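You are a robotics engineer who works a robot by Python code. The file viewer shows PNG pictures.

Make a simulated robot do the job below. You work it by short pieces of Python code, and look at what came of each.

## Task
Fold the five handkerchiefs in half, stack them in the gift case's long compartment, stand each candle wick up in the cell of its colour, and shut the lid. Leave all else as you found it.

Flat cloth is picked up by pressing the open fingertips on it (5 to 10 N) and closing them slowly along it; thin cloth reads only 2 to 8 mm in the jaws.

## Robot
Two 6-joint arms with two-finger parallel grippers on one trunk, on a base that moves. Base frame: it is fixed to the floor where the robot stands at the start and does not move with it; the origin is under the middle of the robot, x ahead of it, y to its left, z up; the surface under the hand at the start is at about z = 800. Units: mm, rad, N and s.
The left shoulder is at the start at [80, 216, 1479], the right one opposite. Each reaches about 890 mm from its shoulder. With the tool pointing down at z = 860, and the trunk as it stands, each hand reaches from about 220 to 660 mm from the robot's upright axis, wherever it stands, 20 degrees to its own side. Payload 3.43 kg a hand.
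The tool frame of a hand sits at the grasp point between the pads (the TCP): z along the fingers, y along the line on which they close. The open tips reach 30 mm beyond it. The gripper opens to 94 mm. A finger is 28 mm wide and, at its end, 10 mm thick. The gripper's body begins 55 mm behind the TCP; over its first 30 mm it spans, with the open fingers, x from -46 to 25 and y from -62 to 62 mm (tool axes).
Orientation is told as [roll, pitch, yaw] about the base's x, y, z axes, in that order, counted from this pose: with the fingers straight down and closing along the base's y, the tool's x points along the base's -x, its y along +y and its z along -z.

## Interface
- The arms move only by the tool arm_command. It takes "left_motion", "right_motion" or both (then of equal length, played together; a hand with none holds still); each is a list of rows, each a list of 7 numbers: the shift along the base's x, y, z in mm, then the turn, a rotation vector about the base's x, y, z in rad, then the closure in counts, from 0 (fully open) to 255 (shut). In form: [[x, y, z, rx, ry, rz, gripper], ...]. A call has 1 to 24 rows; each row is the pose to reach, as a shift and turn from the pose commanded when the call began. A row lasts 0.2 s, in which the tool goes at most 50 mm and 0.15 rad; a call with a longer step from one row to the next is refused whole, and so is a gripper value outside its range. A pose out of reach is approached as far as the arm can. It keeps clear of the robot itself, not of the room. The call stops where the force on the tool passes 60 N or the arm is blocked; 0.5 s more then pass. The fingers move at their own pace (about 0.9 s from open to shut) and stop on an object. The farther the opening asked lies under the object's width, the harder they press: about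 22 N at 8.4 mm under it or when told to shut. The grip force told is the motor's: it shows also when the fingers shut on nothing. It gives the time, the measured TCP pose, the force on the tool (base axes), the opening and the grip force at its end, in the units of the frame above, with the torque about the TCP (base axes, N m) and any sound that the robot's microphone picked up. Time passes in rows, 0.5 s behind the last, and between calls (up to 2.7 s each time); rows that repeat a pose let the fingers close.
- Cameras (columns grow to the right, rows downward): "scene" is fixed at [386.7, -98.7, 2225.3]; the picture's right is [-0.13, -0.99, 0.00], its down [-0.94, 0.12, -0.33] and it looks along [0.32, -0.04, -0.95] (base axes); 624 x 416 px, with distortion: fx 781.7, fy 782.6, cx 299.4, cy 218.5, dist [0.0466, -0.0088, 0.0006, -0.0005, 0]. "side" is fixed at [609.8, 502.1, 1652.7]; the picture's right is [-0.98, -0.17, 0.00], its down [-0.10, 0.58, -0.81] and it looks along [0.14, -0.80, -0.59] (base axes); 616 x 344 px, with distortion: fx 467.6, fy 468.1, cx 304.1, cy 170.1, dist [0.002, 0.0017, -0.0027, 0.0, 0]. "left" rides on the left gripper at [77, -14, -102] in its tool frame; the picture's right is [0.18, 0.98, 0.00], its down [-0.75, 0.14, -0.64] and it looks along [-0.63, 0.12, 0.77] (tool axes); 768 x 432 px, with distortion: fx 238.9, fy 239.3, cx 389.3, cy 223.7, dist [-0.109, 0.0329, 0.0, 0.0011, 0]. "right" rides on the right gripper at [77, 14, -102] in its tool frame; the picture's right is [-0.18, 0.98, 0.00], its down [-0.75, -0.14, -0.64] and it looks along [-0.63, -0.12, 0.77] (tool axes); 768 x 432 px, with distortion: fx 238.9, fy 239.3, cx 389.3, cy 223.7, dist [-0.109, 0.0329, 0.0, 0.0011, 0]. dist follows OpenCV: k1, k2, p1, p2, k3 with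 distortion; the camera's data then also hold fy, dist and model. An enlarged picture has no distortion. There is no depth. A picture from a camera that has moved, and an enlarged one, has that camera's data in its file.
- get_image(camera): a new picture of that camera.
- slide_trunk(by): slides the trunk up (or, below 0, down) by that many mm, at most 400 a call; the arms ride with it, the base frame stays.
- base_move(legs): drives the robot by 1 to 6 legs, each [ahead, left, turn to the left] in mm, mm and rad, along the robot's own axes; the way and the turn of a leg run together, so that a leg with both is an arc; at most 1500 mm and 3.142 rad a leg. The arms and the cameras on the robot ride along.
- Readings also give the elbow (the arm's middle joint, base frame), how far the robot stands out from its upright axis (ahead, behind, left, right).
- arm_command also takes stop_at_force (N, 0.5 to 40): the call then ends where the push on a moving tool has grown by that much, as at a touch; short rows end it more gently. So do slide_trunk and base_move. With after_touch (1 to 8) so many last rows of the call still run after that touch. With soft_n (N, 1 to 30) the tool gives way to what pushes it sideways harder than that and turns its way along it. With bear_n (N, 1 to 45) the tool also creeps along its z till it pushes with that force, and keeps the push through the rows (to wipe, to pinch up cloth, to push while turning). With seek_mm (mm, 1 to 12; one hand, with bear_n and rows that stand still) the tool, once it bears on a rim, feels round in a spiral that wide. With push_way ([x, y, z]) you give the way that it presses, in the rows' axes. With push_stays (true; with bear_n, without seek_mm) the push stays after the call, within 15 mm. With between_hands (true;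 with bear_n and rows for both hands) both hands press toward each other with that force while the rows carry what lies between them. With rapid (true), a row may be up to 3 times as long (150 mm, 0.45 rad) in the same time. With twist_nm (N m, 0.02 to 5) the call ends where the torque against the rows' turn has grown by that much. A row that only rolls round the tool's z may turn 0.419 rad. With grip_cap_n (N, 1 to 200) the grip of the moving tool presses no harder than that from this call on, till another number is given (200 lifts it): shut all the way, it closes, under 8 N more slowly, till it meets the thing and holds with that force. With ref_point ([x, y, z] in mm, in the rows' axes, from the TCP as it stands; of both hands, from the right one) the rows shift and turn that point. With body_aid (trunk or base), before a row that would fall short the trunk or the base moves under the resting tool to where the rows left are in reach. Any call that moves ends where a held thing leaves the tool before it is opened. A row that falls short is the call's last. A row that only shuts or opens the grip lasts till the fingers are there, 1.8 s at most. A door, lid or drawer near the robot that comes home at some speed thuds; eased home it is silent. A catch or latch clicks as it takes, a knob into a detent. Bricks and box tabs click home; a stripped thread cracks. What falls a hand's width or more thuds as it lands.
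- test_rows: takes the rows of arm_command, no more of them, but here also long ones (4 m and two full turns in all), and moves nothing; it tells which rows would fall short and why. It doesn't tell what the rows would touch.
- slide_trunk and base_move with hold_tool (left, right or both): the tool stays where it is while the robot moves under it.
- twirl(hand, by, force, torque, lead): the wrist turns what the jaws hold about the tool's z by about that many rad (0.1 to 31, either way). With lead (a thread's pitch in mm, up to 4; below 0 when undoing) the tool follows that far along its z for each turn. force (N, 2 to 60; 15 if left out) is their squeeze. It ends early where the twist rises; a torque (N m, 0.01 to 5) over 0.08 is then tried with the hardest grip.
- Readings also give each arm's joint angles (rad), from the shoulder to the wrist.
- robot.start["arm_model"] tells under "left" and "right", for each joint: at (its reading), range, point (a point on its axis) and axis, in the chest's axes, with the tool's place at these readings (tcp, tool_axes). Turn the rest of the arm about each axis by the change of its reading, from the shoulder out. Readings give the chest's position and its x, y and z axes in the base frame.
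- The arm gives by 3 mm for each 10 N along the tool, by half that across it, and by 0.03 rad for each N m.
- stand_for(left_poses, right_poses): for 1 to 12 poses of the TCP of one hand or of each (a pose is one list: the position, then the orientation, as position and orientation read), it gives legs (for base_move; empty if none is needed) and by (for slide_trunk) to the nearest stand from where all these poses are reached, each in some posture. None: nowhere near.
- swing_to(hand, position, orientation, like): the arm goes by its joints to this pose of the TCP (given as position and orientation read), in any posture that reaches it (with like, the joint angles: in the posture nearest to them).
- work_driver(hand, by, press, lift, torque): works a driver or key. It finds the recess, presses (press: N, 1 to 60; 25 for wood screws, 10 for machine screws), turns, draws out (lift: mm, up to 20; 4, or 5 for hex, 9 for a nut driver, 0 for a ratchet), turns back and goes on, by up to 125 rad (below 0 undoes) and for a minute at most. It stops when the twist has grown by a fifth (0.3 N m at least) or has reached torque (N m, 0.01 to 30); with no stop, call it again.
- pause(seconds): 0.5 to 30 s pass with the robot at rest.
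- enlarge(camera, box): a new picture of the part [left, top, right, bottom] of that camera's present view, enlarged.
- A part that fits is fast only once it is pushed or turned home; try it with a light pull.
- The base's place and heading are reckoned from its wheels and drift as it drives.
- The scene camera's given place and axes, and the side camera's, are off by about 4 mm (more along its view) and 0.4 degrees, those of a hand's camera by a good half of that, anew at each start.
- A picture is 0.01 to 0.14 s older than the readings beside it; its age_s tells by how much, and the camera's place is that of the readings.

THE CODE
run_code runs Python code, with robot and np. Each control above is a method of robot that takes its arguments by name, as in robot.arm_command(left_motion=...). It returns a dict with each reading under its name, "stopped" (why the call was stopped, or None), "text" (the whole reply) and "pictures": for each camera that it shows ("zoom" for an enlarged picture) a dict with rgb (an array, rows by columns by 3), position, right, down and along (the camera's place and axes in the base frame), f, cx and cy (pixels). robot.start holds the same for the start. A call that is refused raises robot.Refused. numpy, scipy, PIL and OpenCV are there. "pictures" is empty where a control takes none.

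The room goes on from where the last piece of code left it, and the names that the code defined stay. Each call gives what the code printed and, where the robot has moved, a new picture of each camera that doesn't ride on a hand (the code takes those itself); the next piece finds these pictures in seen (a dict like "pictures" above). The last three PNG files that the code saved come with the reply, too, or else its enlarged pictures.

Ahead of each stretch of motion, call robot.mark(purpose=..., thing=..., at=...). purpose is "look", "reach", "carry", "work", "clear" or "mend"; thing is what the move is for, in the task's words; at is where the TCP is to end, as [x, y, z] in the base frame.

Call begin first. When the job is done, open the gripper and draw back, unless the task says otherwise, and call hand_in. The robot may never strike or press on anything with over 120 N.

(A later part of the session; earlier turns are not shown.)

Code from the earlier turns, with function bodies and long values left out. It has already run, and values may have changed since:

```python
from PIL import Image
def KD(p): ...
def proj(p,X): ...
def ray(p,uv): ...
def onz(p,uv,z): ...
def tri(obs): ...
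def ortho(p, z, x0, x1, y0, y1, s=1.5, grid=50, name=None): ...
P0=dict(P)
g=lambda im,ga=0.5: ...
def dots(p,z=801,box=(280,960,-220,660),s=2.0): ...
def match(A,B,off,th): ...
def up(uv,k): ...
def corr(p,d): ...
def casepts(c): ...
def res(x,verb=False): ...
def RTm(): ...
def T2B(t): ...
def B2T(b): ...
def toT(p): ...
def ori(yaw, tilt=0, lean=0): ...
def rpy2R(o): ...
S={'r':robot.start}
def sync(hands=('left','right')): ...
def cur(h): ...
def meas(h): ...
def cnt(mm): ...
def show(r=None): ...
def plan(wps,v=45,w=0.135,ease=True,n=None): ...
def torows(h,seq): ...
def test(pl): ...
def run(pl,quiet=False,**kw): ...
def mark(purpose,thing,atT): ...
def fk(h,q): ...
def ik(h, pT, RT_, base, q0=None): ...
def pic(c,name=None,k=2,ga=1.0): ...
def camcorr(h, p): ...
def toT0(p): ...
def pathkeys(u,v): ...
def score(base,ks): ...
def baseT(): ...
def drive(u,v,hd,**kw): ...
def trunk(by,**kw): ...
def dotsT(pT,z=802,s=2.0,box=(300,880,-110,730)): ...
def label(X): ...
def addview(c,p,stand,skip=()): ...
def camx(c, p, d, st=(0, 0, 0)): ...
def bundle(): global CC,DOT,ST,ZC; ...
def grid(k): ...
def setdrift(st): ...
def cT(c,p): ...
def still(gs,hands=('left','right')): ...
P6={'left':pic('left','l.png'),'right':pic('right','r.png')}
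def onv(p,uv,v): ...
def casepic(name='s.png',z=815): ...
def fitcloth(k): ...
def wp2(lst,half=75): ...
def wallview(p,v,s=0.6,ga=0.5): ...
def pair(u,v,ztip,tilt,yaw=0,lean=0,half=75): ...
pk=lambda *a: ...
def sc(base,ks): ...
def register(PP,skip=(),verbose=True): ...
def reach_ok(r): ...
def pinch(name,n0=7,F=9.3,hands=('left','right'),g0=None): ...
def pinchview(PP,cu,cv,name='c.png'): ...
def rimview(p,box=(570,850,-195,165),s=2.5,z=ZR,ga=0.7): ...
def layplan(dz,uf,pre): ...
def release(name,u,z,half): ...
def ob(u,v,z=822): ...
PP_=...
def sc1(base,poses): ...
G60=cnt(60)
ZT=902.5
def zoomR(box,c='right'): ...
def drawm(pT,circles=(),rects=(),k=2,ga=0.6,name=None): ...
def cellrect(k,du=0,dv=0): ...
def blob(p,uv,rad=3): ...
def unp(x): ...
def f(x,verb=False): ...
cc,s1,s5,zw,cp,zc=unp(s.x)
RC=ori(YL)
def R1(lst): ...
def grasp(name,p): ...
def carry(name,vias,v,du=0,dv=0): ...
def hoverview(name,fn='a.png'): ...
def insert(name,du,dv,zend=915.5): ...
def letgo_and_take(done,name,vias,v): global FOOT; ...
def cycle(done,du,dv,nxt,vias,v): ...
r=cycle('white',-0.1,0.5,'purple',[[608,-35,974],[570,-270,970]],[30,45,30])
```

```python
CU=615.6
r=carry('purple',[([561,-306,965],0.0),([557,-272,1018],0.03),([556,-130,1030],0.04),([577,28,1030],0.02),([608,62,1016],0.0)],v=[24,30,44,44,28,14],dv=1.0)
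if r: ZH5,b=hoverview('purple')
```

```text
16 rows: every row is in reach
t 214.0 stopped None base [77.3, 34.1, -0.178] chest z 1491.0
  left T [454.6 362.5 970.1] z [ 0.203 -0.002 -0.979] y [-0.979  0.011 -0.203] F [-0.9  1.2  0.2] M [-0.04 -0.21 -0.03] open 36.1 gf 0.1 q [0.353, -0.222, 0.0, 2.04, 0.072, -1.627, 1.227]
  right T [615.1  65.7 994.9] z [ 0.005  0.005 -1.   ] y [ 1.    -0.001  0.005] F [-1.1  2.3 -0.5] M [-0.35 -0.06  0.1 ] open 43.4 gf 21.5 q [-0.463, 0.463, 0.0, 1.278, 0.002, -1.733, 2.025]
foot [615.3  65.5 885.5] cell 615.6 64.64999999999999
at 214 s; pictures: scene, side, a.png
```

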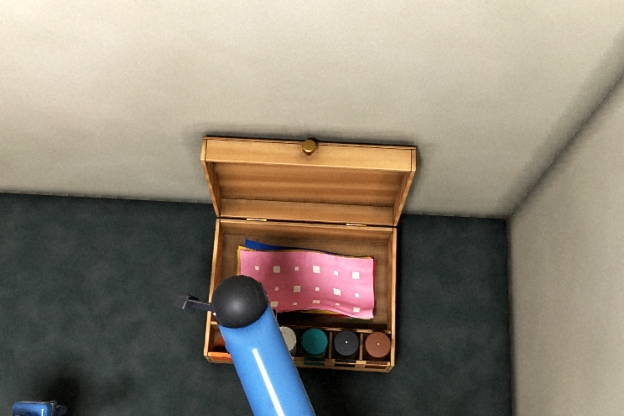

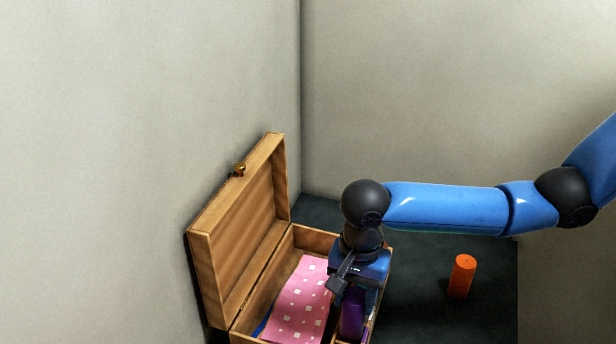

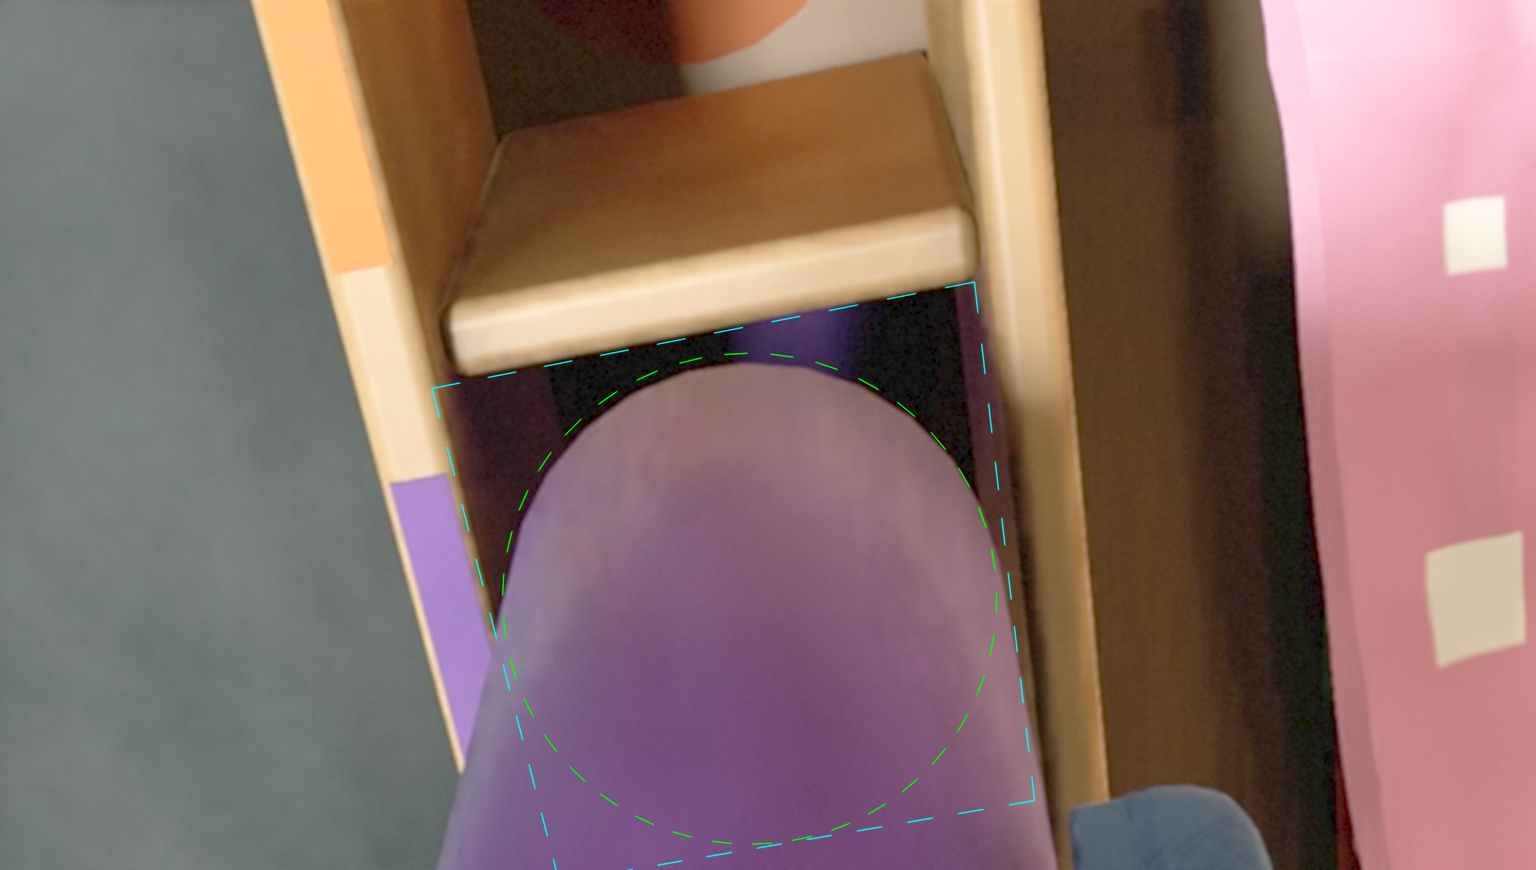

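```python
r=cycle('purple',0.3,0.0,'orange',[[585,28,972],[450,-142,966]],[30,45,30])
```

```text
t 217.9 stopped None base [77.3, 34.1, -0.178] chest z 1491.1
  left T [454.  362.4 970.5] z [ 0.203 -0.002 -0.979] y [-0.979  0.011 -0.203] F [-1.   1.7  0. ] M [-0.11 -0.24 -0.05] open 36.1 gf 0.0 q [0.353, -0.222, 0.0, 2.039, 0.072, -1.625, 1.227]
  right T [615.6  65.9 918.4] z [ 0.002  0.004 -1.   ] y [ 1.    -0.001  0.002] F [-1.2 -0.5  3.5] M [-0.17  0.2   0.03] open 43.4 gf 21.9 q [-0.463, 0.489, 0.0, 0.991, 0.002, -1.477, 2.025]
16 rows: every row is in reach
opened to 60.3
t 222.6 stopped None base [77.3, 34.1, -0.178] chest z 1491.0
  left T [454.4 362.4 970.3] z [ 0.203 -0.002 -0.979] y [-0.979  0.011 -0.203] F [-1.1  1.  -0.8] M [-0.05 -0.22 -0.08] open 36.1 gf 0.0 q [0.353, -0.222, 0.0, 2.04, 0.072, -1.627, 1.227]
  right T [ 426.1 -170.9  910.1] z [ 0.002  0.004 -1.   ] y [ 1.    -0.001  0.002] F [0.  1.5 0. ] M [-0.22  0.08  0.08] open 43.7 gf 18.0 q [0.031, -0.225, 0.0, 1.868, 0.003, -1.641, 1.531]
at 223 s; pictures: scene, side, a.png
```

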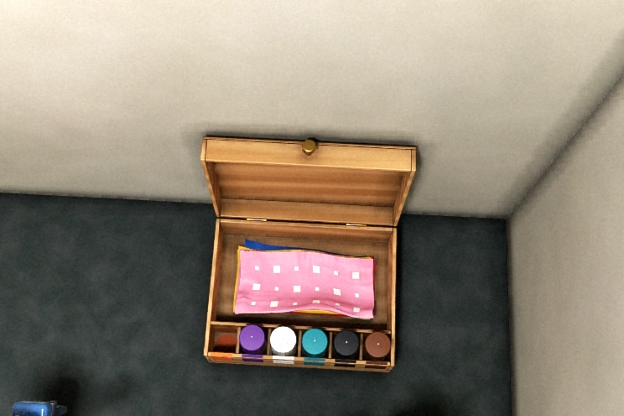

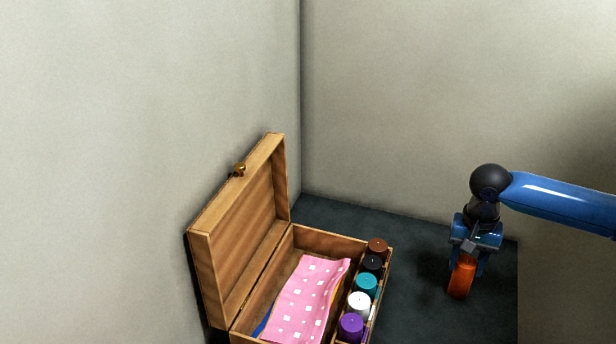

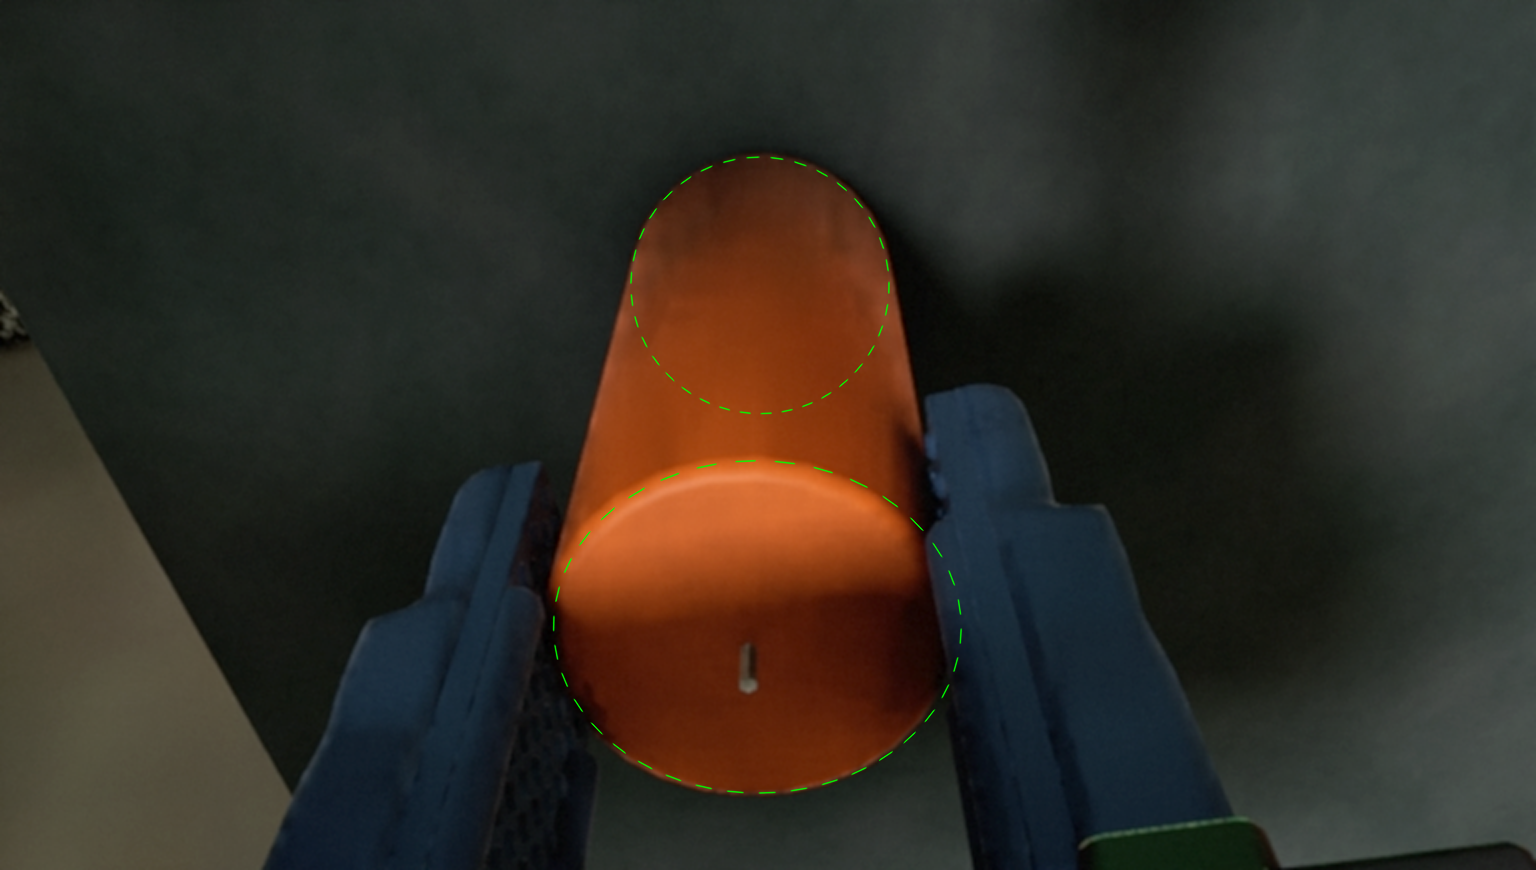

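```python
CU=616.5
r=carry('orange',[([430,-164,955],0.0),([485,-55,1012],0.04),([560,85,1027],0.02),([606,115,1014],0.0)],v=[24,42,44,30,14],dv=-0.5)
if r: ZH6,b=hoverview('orange')
```

```text
14 rows: every row is in reach
t 225.8 stopped None base [77.3, 34.1, -0.178] chest z 1491.0
  left T [454.7 362.5 970.1] z [ 0.203 -0.002 -0.979] y [-0.979  0.011 -0.203] F [-0.5  0.4 -0.2] M [ 0.06 -0.24 -0.11] open 36.1 gf 0.0 q [0.353, -0.222, 0.0, 2.04, 0.072, -1.627, 1.227]
  right T [616.2 117.4 994.7] z [ 0.005  0.004 -1.   ] y [1.    0.006 0.005] F [ 0.4 -0.4 -1.8] M [0.07 0.27 0.11] open 43.7 gf 18.3 q [-0.548, 0.546, 0.0, 1.138, 0.0, -1.679, 2.105]
foot [616.6 117.4 885.6] cell 616.5 117.55
at 226 s; pictures: scene, side, a.png
```

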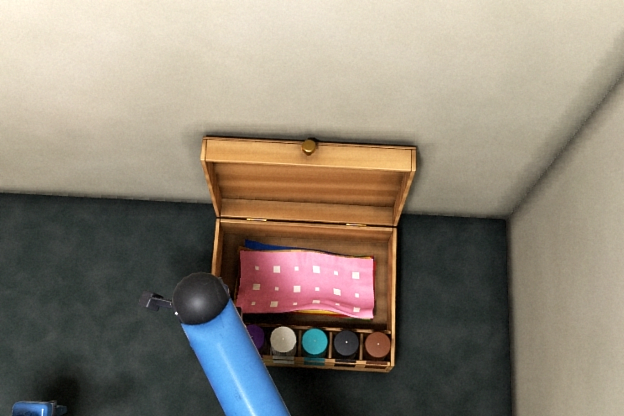

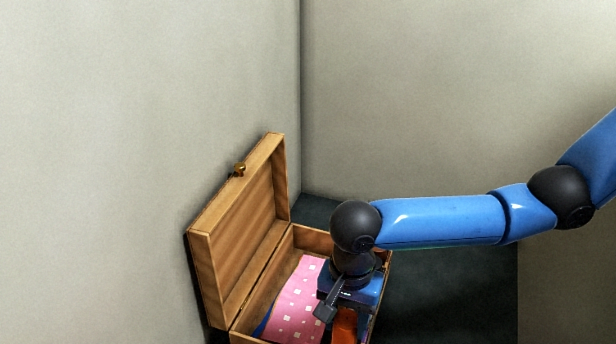

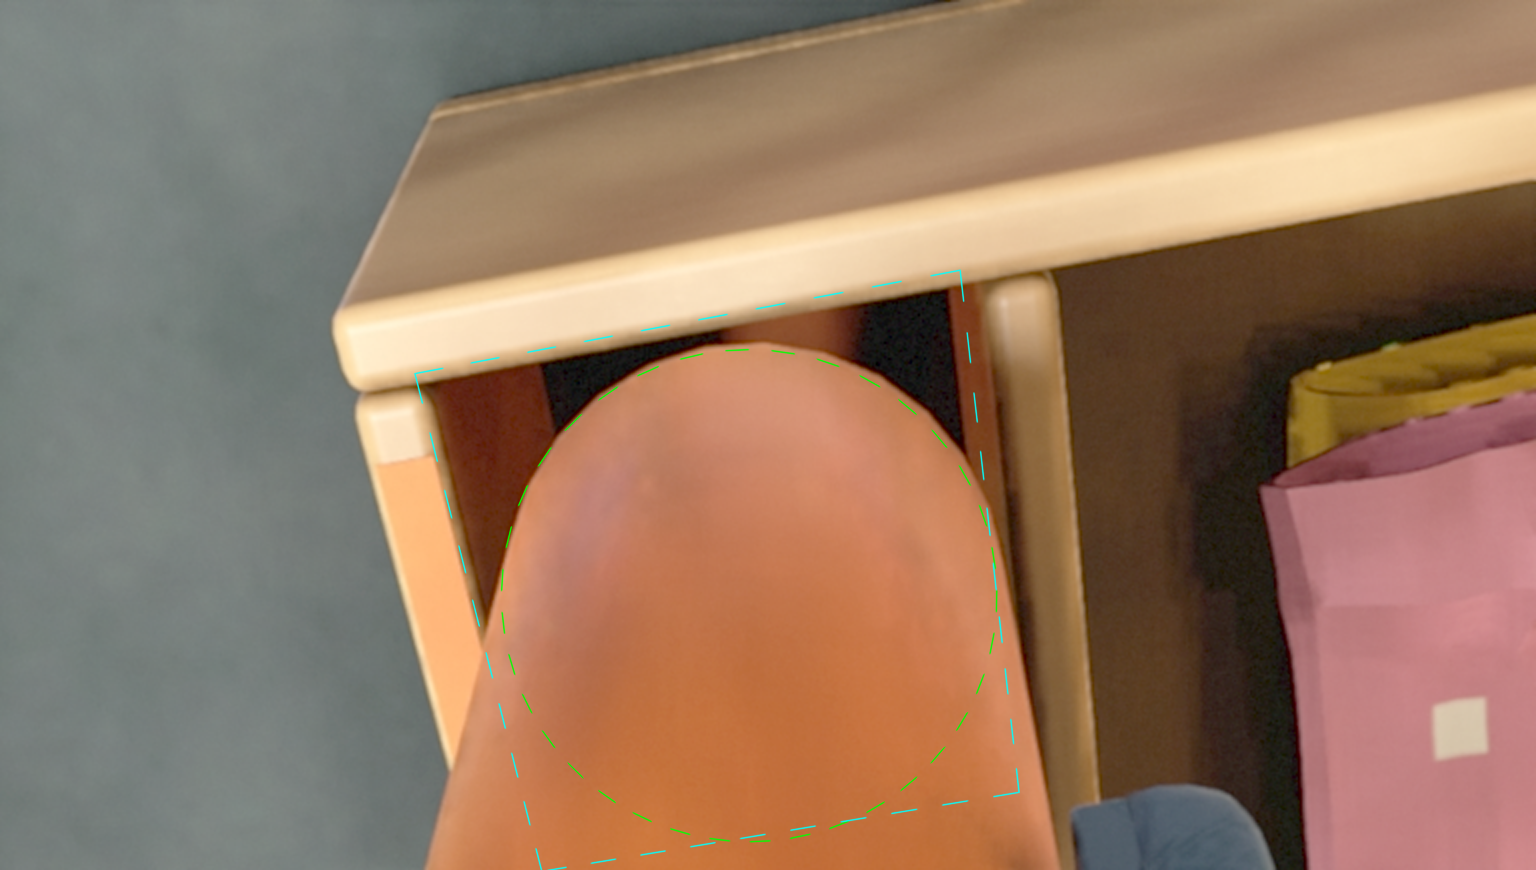

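```python
r=insert('orange',-0.1,-0.7,zend=916)
ZK1=robot.enlarge(camera='scene',box=[270,120,350,175])['pictures']['zoom']
ZK2=robot.enlarge(camera='side',box=[195,145,285,196])['pictures']['zoom']
Image.fromarray(g(ZK1['rgb'],0.8)).resize((1248,828),Image.LANCZOS).save('a.png')
Image.fromarray(g(ZK2['rgb'],0.8)).resize((1232,692),Image.LANCZOS).save('b.png')
print(ZK1['rgb'].shape,ZK2['rgb'].shape)
```

```text
t 229.7 stopped None base [77.3, 34.1, -0.178] chest z 1491.1
  left T [454.2 362.4 970.4] z [ 0.203 -0.002 -0.979] y [-0.979  0.011 -0.203] F [-0.5  0.3 -0.4] M [ 0.04 -0.25 -0.14] open 36.1 gf 0.1 q [0.353, -0.222, 0.0, 2.039, 0.072, -1.627, 1.227]
  right T [616.2 116.4 917.9] z [ 0.003  0.004 -1.   ] y [1.    0.006 0.003] F [-0.8  1.6  1.1] M [-0.3   0.13  0.01] open 43.7 gf 17.9 q [-0.546, 0.592, 0.0, 0.817, 0.0, -1.403, 2.101]
(414, 624, 3) (346, 616, 3)
at 230 s; pictures: scene, side, a.png, b.png
```

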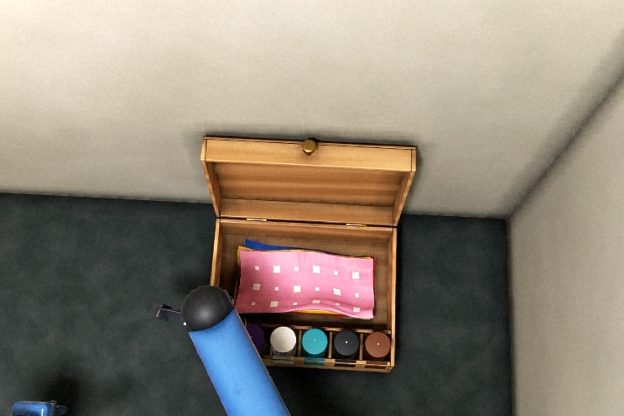

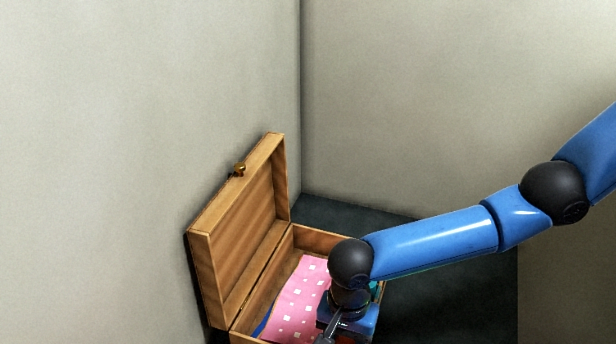

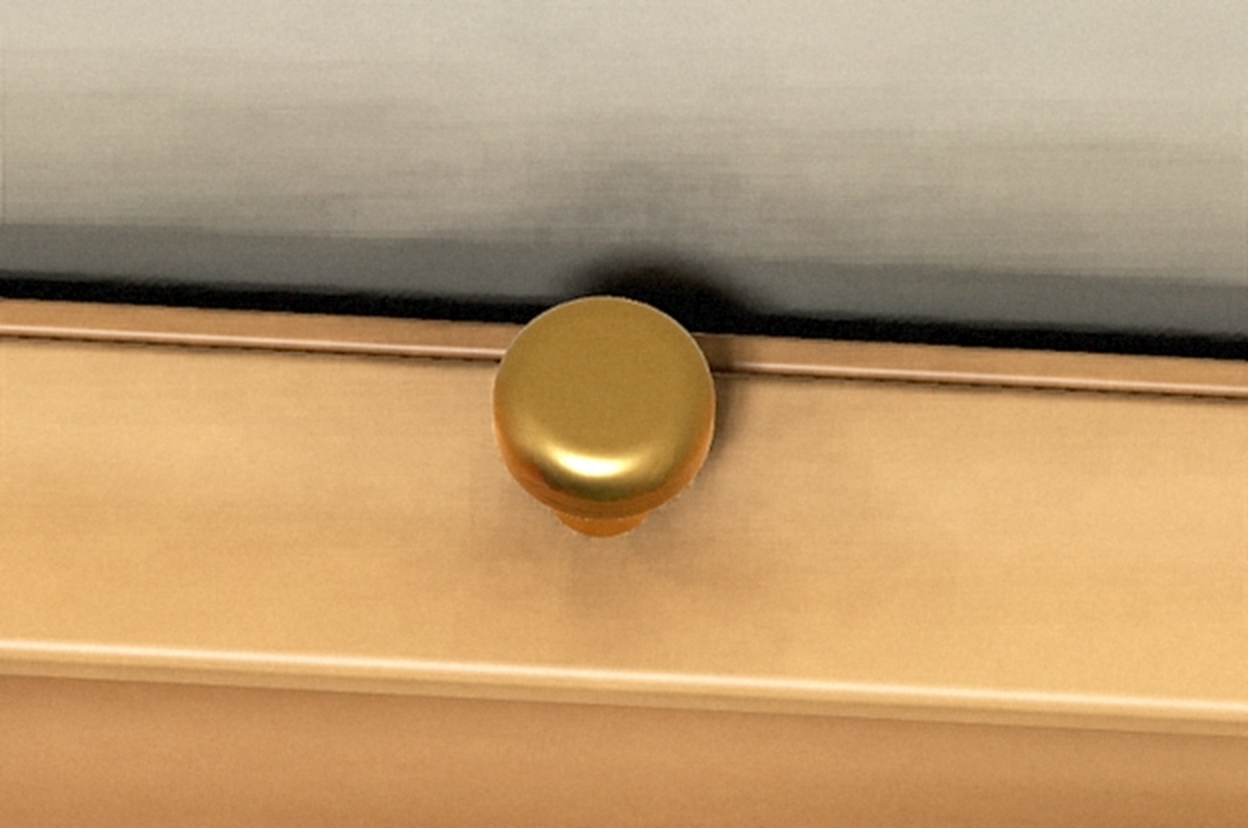

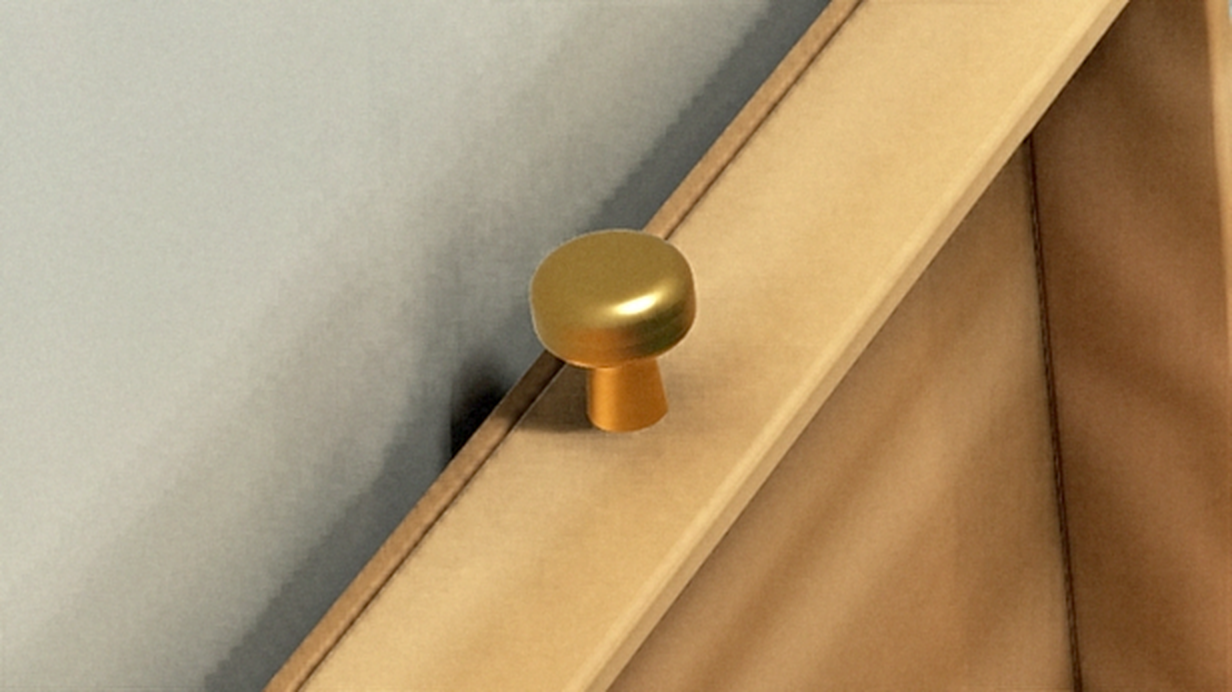

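```python
s1_,s2_=cT('scene',ZK1),cT('side',ZK2)
K1,e=tri([(s1_,up((604,408),2)),(s2_,up((613,298),2))]); print('head',K1.round(1),e)
B1,e=tri([(s1_,up((601,493),2)),(s2_,up((627,408),2))]); print('stem base',B1.round(1),e)
print('head dia',np.linalg.norm(onz(s1_,up((493,408),2),K1[2])-onz(s1_,up((715,412),2),K1[2])).round(1),'stem',np.linalg.norm(onz(s2_,up((587,410),2),B1[2])-onz(s2_,up((667,406),2),B1[2])).round(1))
for uv in [(600,660),(600,322)]: print('lid edge',onz(s1_,up(uv,2),B1[2]).round(1))
l6=camx('left',P6['left'],CC['left'],ST[1]); r6=camx('right',P6['right'],CC['right'],s1)
print('hand cams',tri([(l6,up((1308,591),2)),(r6,up((144,541),2))]))
rp=camx('right',PP_['right'],CC['right'],[0.001,1.69,2.2])
print(tri([(rp,up((203,512),2)),(s1_,up((604,408),2))]),tri([(rp,up((203,512),2)),(l6,up((1308,591),2))]))
print('hinge',[onz(cT('scene',P0['scene']),up(uv,3),882).round(1) for uv in [(770,659),(1068,675)]])
```

```text
head [ 865.2  -14.3 1146.9] [0.8, 0.8]
stem base [ 864.3  -14.2 1128.3] [1.1, 1.1]
head dia 22.0 stem 11.0
lid edge [ 845.   -15.3 1128.3]
lid edge [ 881.8  -13.3 1128.3]
hand cams (array([ 864.405,  -14.389, 1149.409]), [0.1, 0.1])
(array([ 863.142,  -14.901, 1150.088]), [0.4, 0.4]) (array([ 864.929,  -14.681, 1149.88 ]), [0.5, 0.5])
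hinge [array([832.2,  76.1, 882. ]), array([ 832.2, -103.6,  882. ])]
at 230 s; pictures: none, as the robot has not moved
```

```python
KN=np.array([865.3,-14.5,1148.8]); TH=1.05; RK=ori(0,TH); zt=RK[:,2]
p,R,_=cur('right')
mark('clear','orange candle',[p[0],p[1],958])
r=run({'right':[(np.array([p[0],p[1],918.3]),R,G60)]},quiet=True); print(r['right_opening'])
pre=KN-(21+38)*zt; G44=cnt(44)
pl=plan(R1([([p[0],p[1],956],RC,G60),([632,92,1045],ori(-1.1,0.3),cnt(54)),([725,12,1165],ori(-0.3,0.85),G44),(pre,RK,G44)]),v=[20,40,44,30],w=0.14)
if r['right_opening']>52 and reach_ok(test(pl)):
    mark('reach','lid',KN-21*zt)
    r=run(pl)
    PK_={'right':pic('right','r.png',ga=0.8)}
    ZK3=zoomR([310,95,470,215]); pT=cT('right',ZK3)
    drawm(pT,[(KN[0],KN[1],KN[2]+5,11),(KN[0],KN[1],KN[2]-5,11),(KN[0]-1,KN[1],1128.8,5.5)],name='a.png',ga=0.8)
```

```text
59.5
21 rows: every row is in reach
t 235.1 stopped None base [77.3, 34.1, -0.178] chest z 1491.0
  left T [454.7 362.4 970.1] z [ 0.203 -0.002 -0.979] y [-0.979  0.011 -0.203] F [-0.7  0.2 -0.5] M [ 0.05 -0.29 -0.14] open 36.1 gf 0.1 q [0.353, -0.222, 0.0, 2.04, 0.072, -1.627, 1.227]
  right T [ 813.9  -14.6 1177.7] z [ 0.865  0.001 -0.502] y [-0.003  1.    -0.005] F [-2.3 -1.7 -0.8] M [-0.   -0.09  0.19] open 44.5 gf 0.1 q [-0.3, 0.48, 0.0, 1.506, -0.302, -0.979, 0.316]
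at 235 s; pictures: scene, side, r.png, a.png
```

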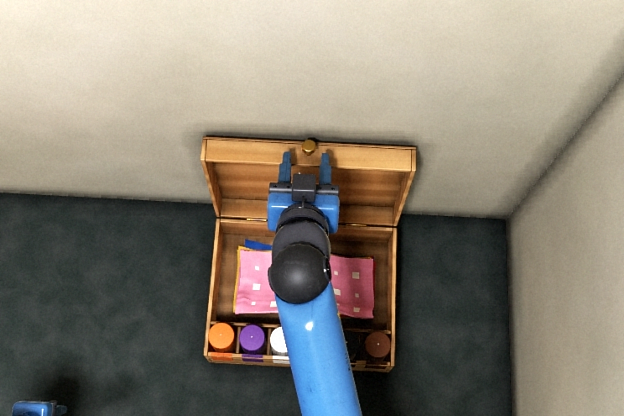

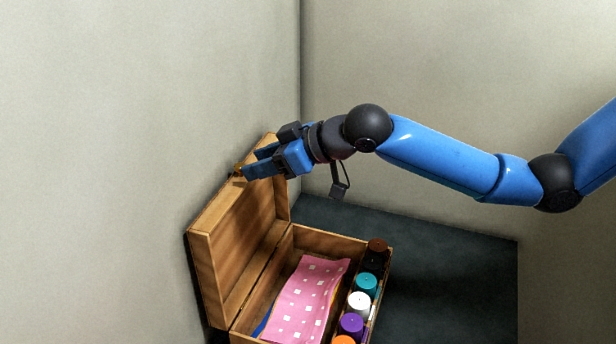

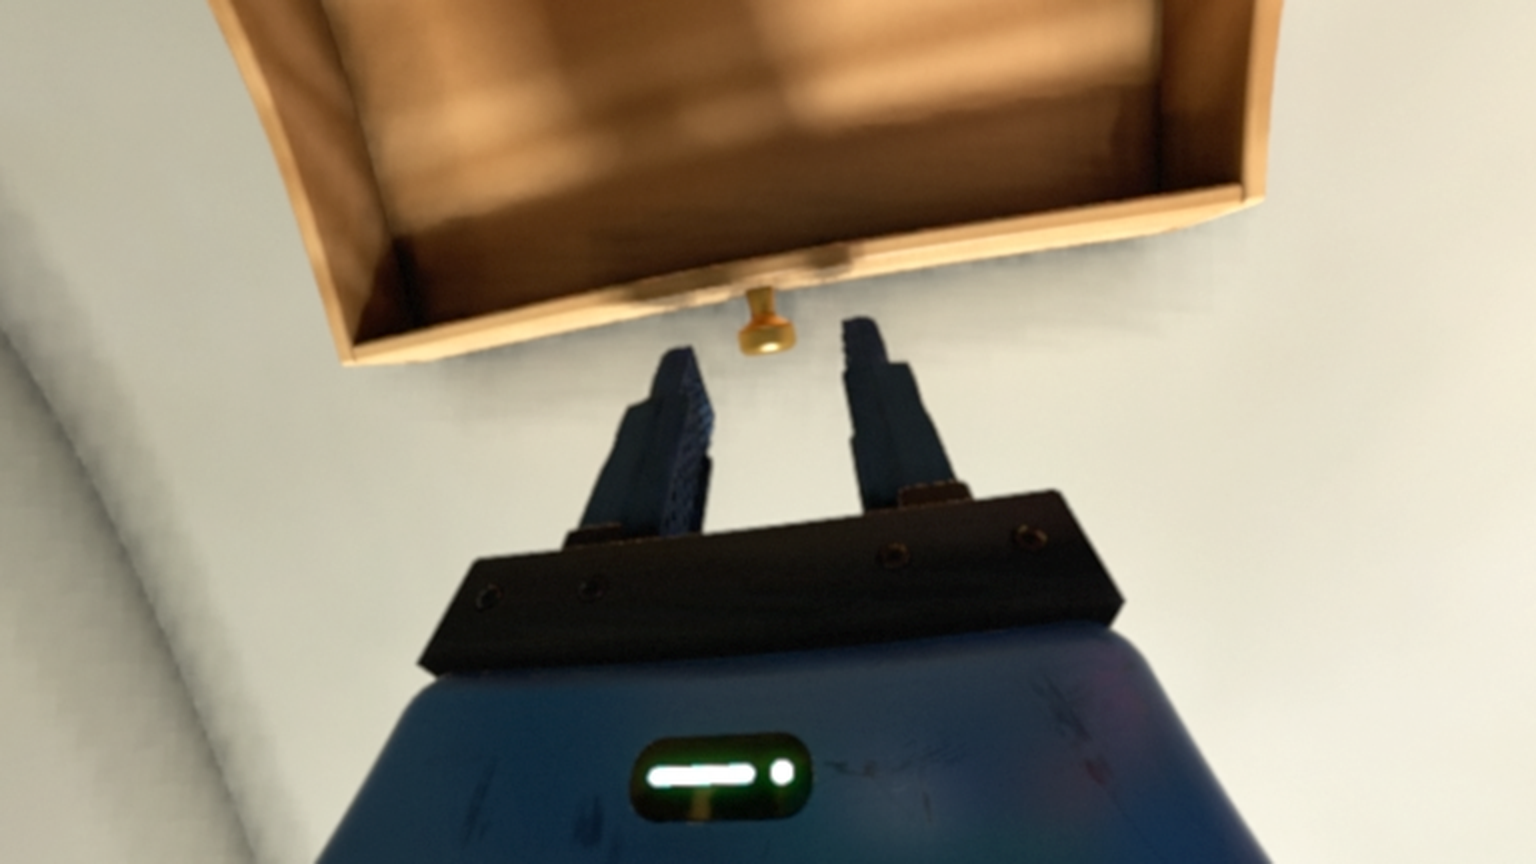

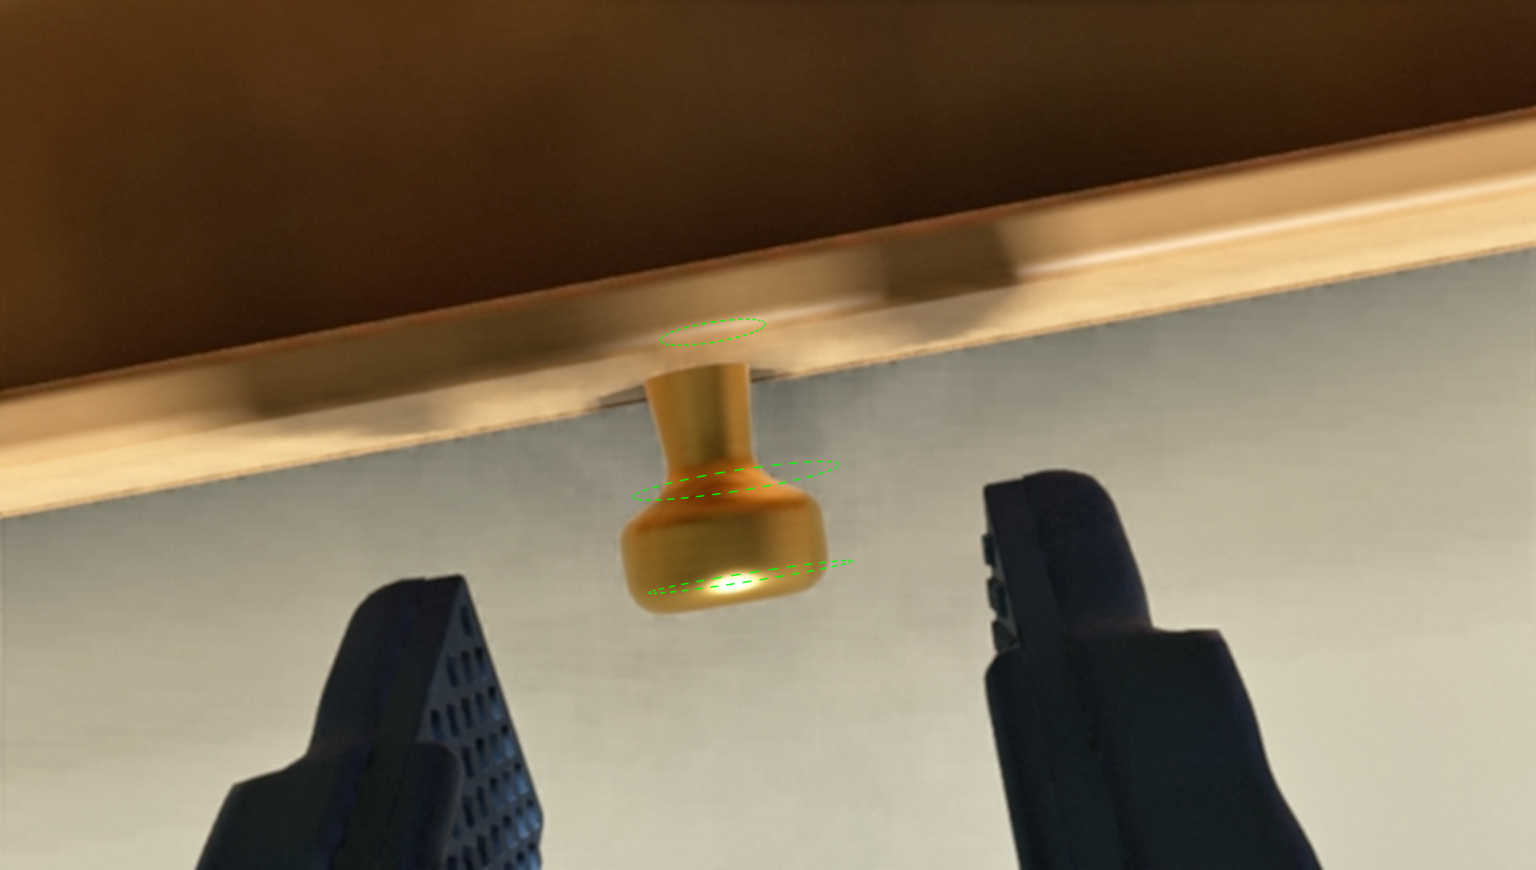

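```python
import inspect
print(cur('right')); print(meas('right'))
print(S['r']['text'] if 'text' in S['r'] else S['r'].keys())
```

```text
(array([ 814.122,  -14.5  , 1178.157]), array([[-0.498, -0.   ,  0.867],
       [ 0.   ,  1.   ,  0.   ],
       [-0.867,  0.   , -0.498]]), 135.63829787234042)
(array([ 813.866,  -14.613, 1177.7  ]), array([[-0.502, -0.003,  0.865],
       [-0.006,  1.   ,  0.001],
       [-0.865, -0.005, -0.502]]))
t: 235.1
left_position: [504.6, 276.4, 970.1]
left_orientation: [-0.204, 0.0, 1.389]
left_ft_force: [-0.7, 0.3, -0.5]
left_wrist_torque: [0.0, -0.29, -0.14]
left_opening: 36.1
left_gripper_force: 0.1
left_joint angles: [0.353, -0.222, 0.0, 2.04, 0.072, -1.627, 1.227]
left_elbow: [151.0, 229.0, 1129.0]
right_position: [794.7, -156.0, 1177.7]
right_orientation: [-0.009, -1.045, -0.159]
right_ft_force: [-2.6, -1.3, -0.8]
right_wrist_torque: [-0.02, -0.09, 0.19]
right_opening: 44.5
right_gripper_force: 0.1
right_joint angles: [-0.3, 0.48, 0.0, 1.506, -0.302, -0.979, 0.316]
right_elbow: [316.0, -163.0, 1187.0]
right joints allow a turn about the tool's z of: [2.618, -3.316]
trunk travel left (down, up): [-823.0, 17.0]
robot x, y, heading: [77.3, 34.1, -0.178]
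stands out: [770.0, 400.0, 370.0, 360.0]
chest position: [77.6, 38.7, 1491.0]
chest axes: [[0.984, -0.178, -0.0004], [0.178, 0.984, 0.0], [0.0004, 0.0, 1.0]]
at 235 s; pictures: none, as the robot has not moved
```

```python
pr=pic('right','r_knob',ga=0.7)
ps=pic('side','s_knob',ga=0.8)
pc=pic('scene','c_knob',ga=0.8)
print(KN, TH, zt, G44)
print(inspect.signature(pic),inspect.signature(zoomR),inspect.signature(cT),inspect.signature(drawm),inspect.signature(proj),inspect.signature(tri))
```

```text
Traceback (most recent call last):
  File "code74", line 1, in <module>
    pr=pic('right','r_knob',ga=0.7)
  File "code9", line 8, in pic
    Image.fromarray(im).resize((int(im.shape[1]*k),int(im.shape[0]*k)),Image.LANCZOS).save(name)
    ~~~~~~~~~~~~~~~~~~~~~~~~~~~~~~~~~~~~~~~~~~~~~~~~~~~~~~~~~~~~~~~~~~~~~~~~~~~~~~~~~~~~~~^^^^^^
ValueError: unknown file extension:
at 235 s; pictures: none, as the robot has not moved
```

```python
pr=pic('right','r_knob.png',ga=0.7)
ps=pic('side','s_knob.png',ga=0.8)
pc=pic('scene','c_knob.png',ga=0.8)
print(KN, TH, zt, G44)
```

```text
[ 865.3  -14.5 1148.8] 1.05 [ 0.867  0.    -0.498] 135.63829787234042
at 235 s; pictures: r_knob.png, s_knob.png, c_knob.png
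```

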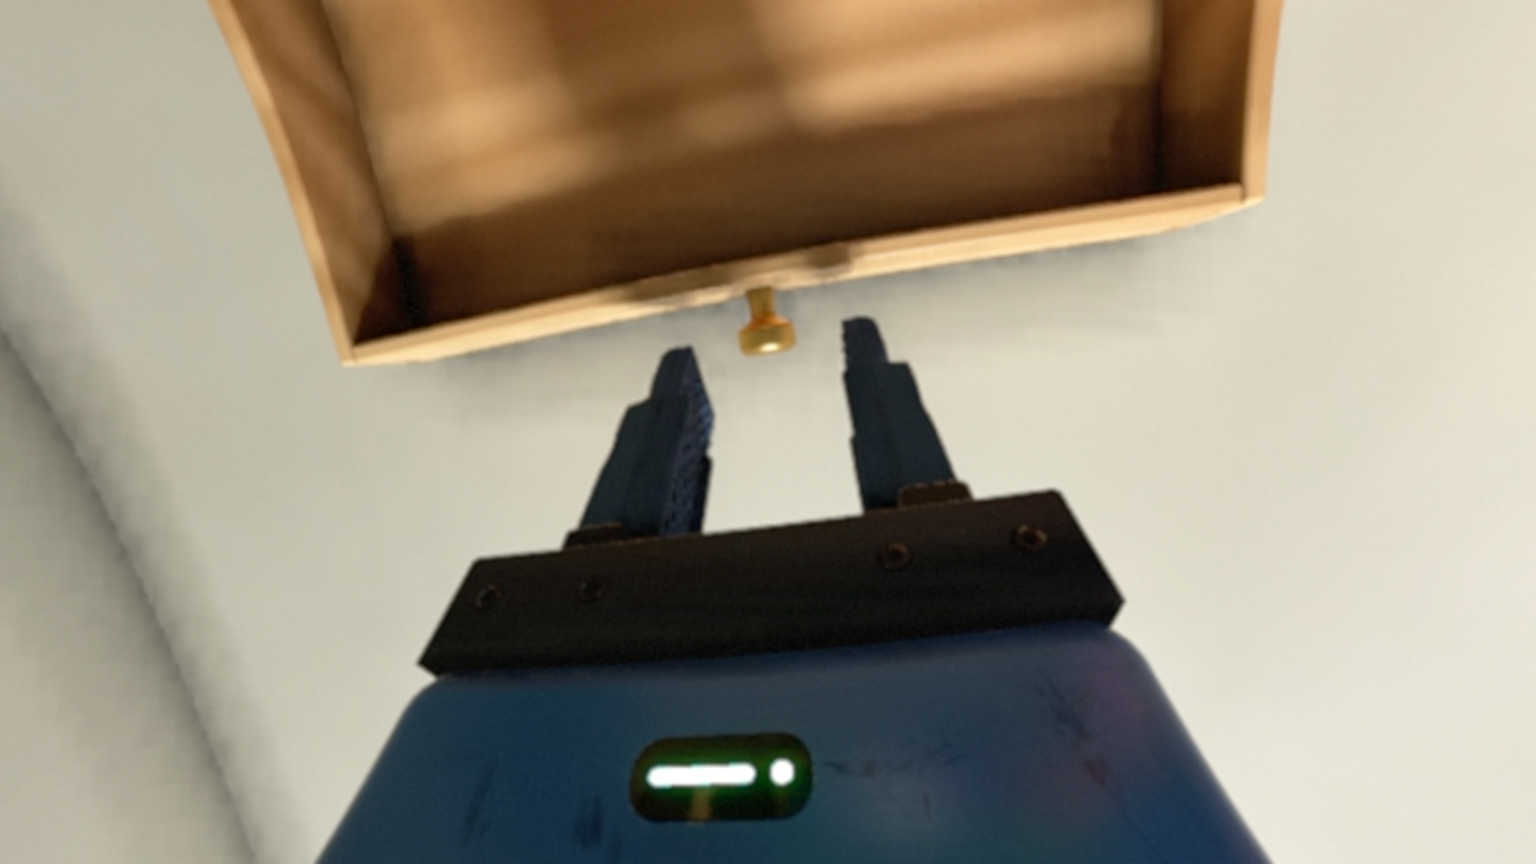

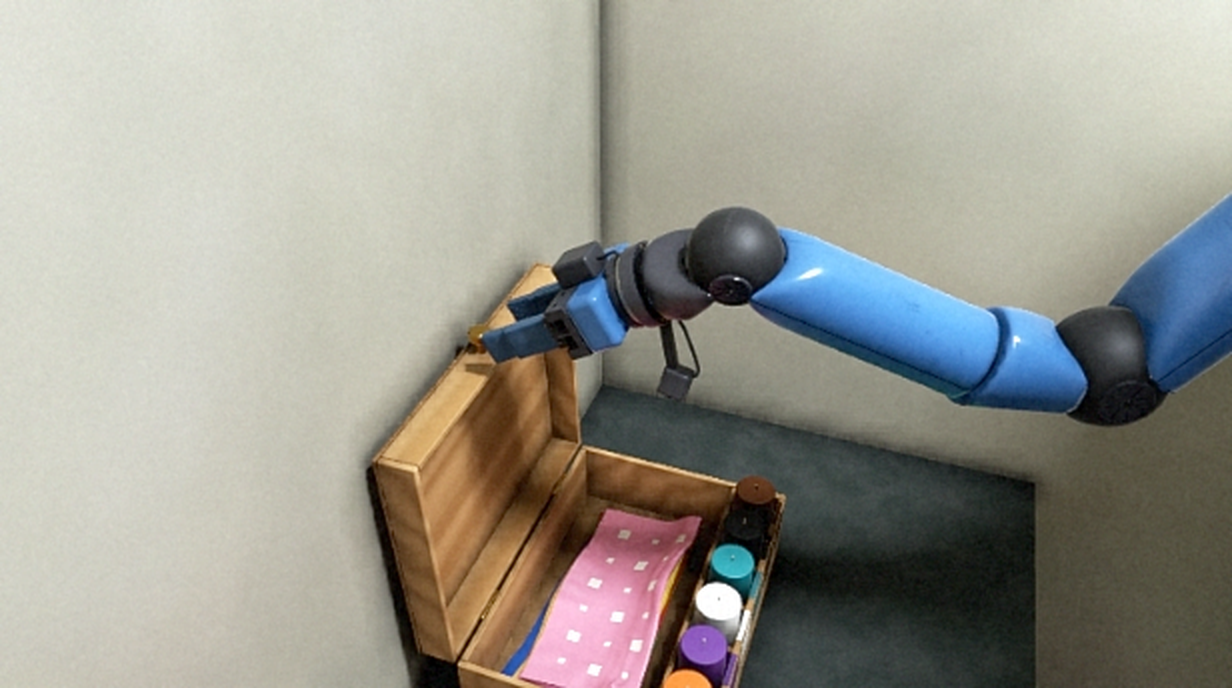

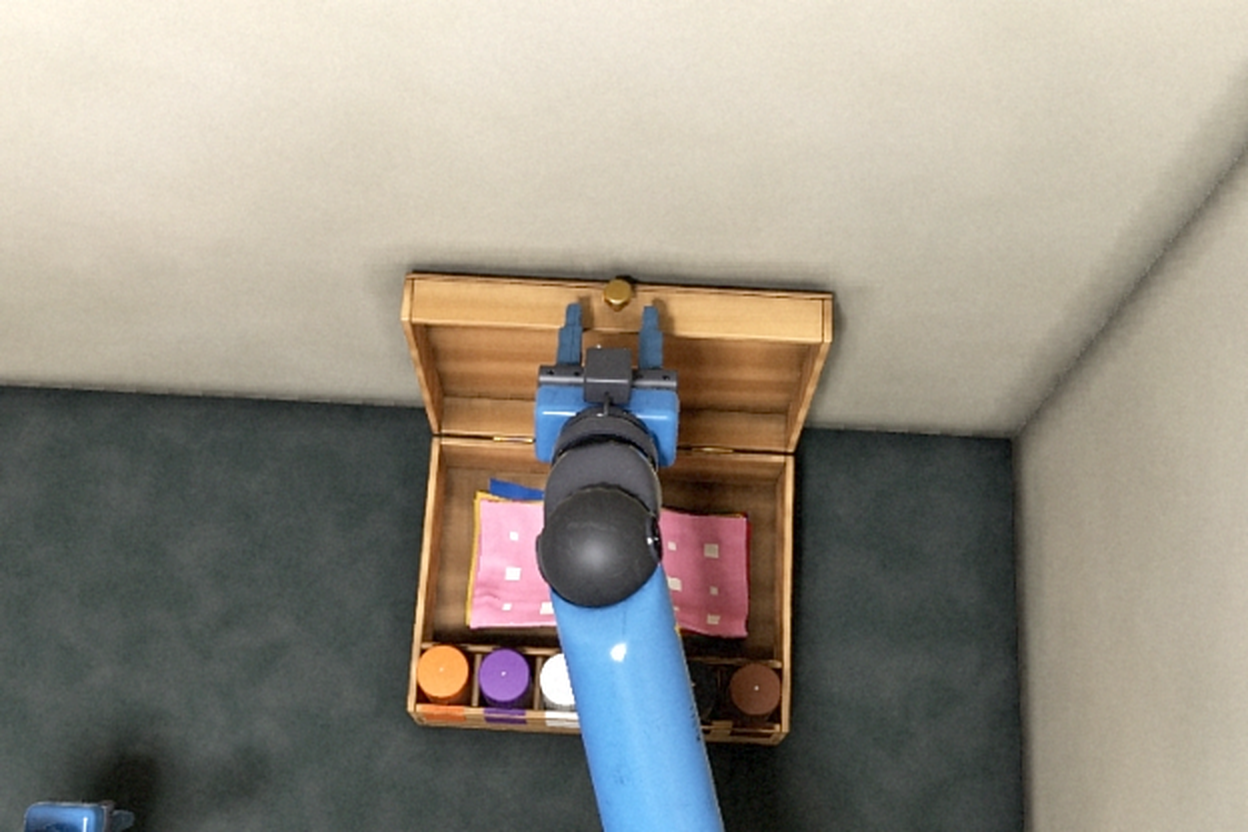

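```python
KNc=np.array([865.0,-16.2,1151.9])
P0=KNc-21*zt
pl=plan({'right':[(P0,RK,cnt(33))]},v=10)
t=test(pl); ok=reach_ok(t); print(ok)
if ok:
    mark('reach','lid',P0)
    run(pl,stop_at_force=7)
    print(meas('right'))
    pr=pic('right','r_knob.png',ga=0.7)
    z=robot.enlarge(camera='side',box=[205,135,305,205])
    from PIL import Image
    Image.fromarray(z['pictures']['zoom']['rgb']).save('s_z.png')
    z=robot.enlarge(camera='scene',box=[270,120,350,180])
    Image.fromarray(z['pictures']['zoom']['rgb']).save('c_z.png')
```

```text
5 rows: every row is in reach
True
t 237.1 stopped None base [77.3, 34.1, -0.178] chest z 1491.0
  left T [454.6 362.5 970.2] z [ 0.203 -0.002 -0.979] y [-0.979  0.011 -0.203] F [-0.7  0.3 -0.6] M [ 0.04 -0.27 -0.14] open 36.1 gf 0.0 q [0.353, -0.222, 0.0, 2.04, 0.072, -1.627, 1.227]
  right T [ 846.2  -16.6 1162.2] z [ 0.865  0.001 -0.502] y [-0.005  1.    -0.005] F [-1.  -1.9 -0.3] M [0.08 0.02 0.5 ] open 33.5 gf 0.0 q [-0.279, 0.557, 0.0, 1.328, -0.304, -0.876, 0.33]
(array([ 846.164,  -16.569, 1162.2  ]), array([[-0.502, -0.005,  0.865],
       [-0.007,  1.   ,  0.001],
       [-0.865, -0.005, -0.502]]))
at 237 s; pictures: scene, side, r_knob.png, s_z.png, c_z.png
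```

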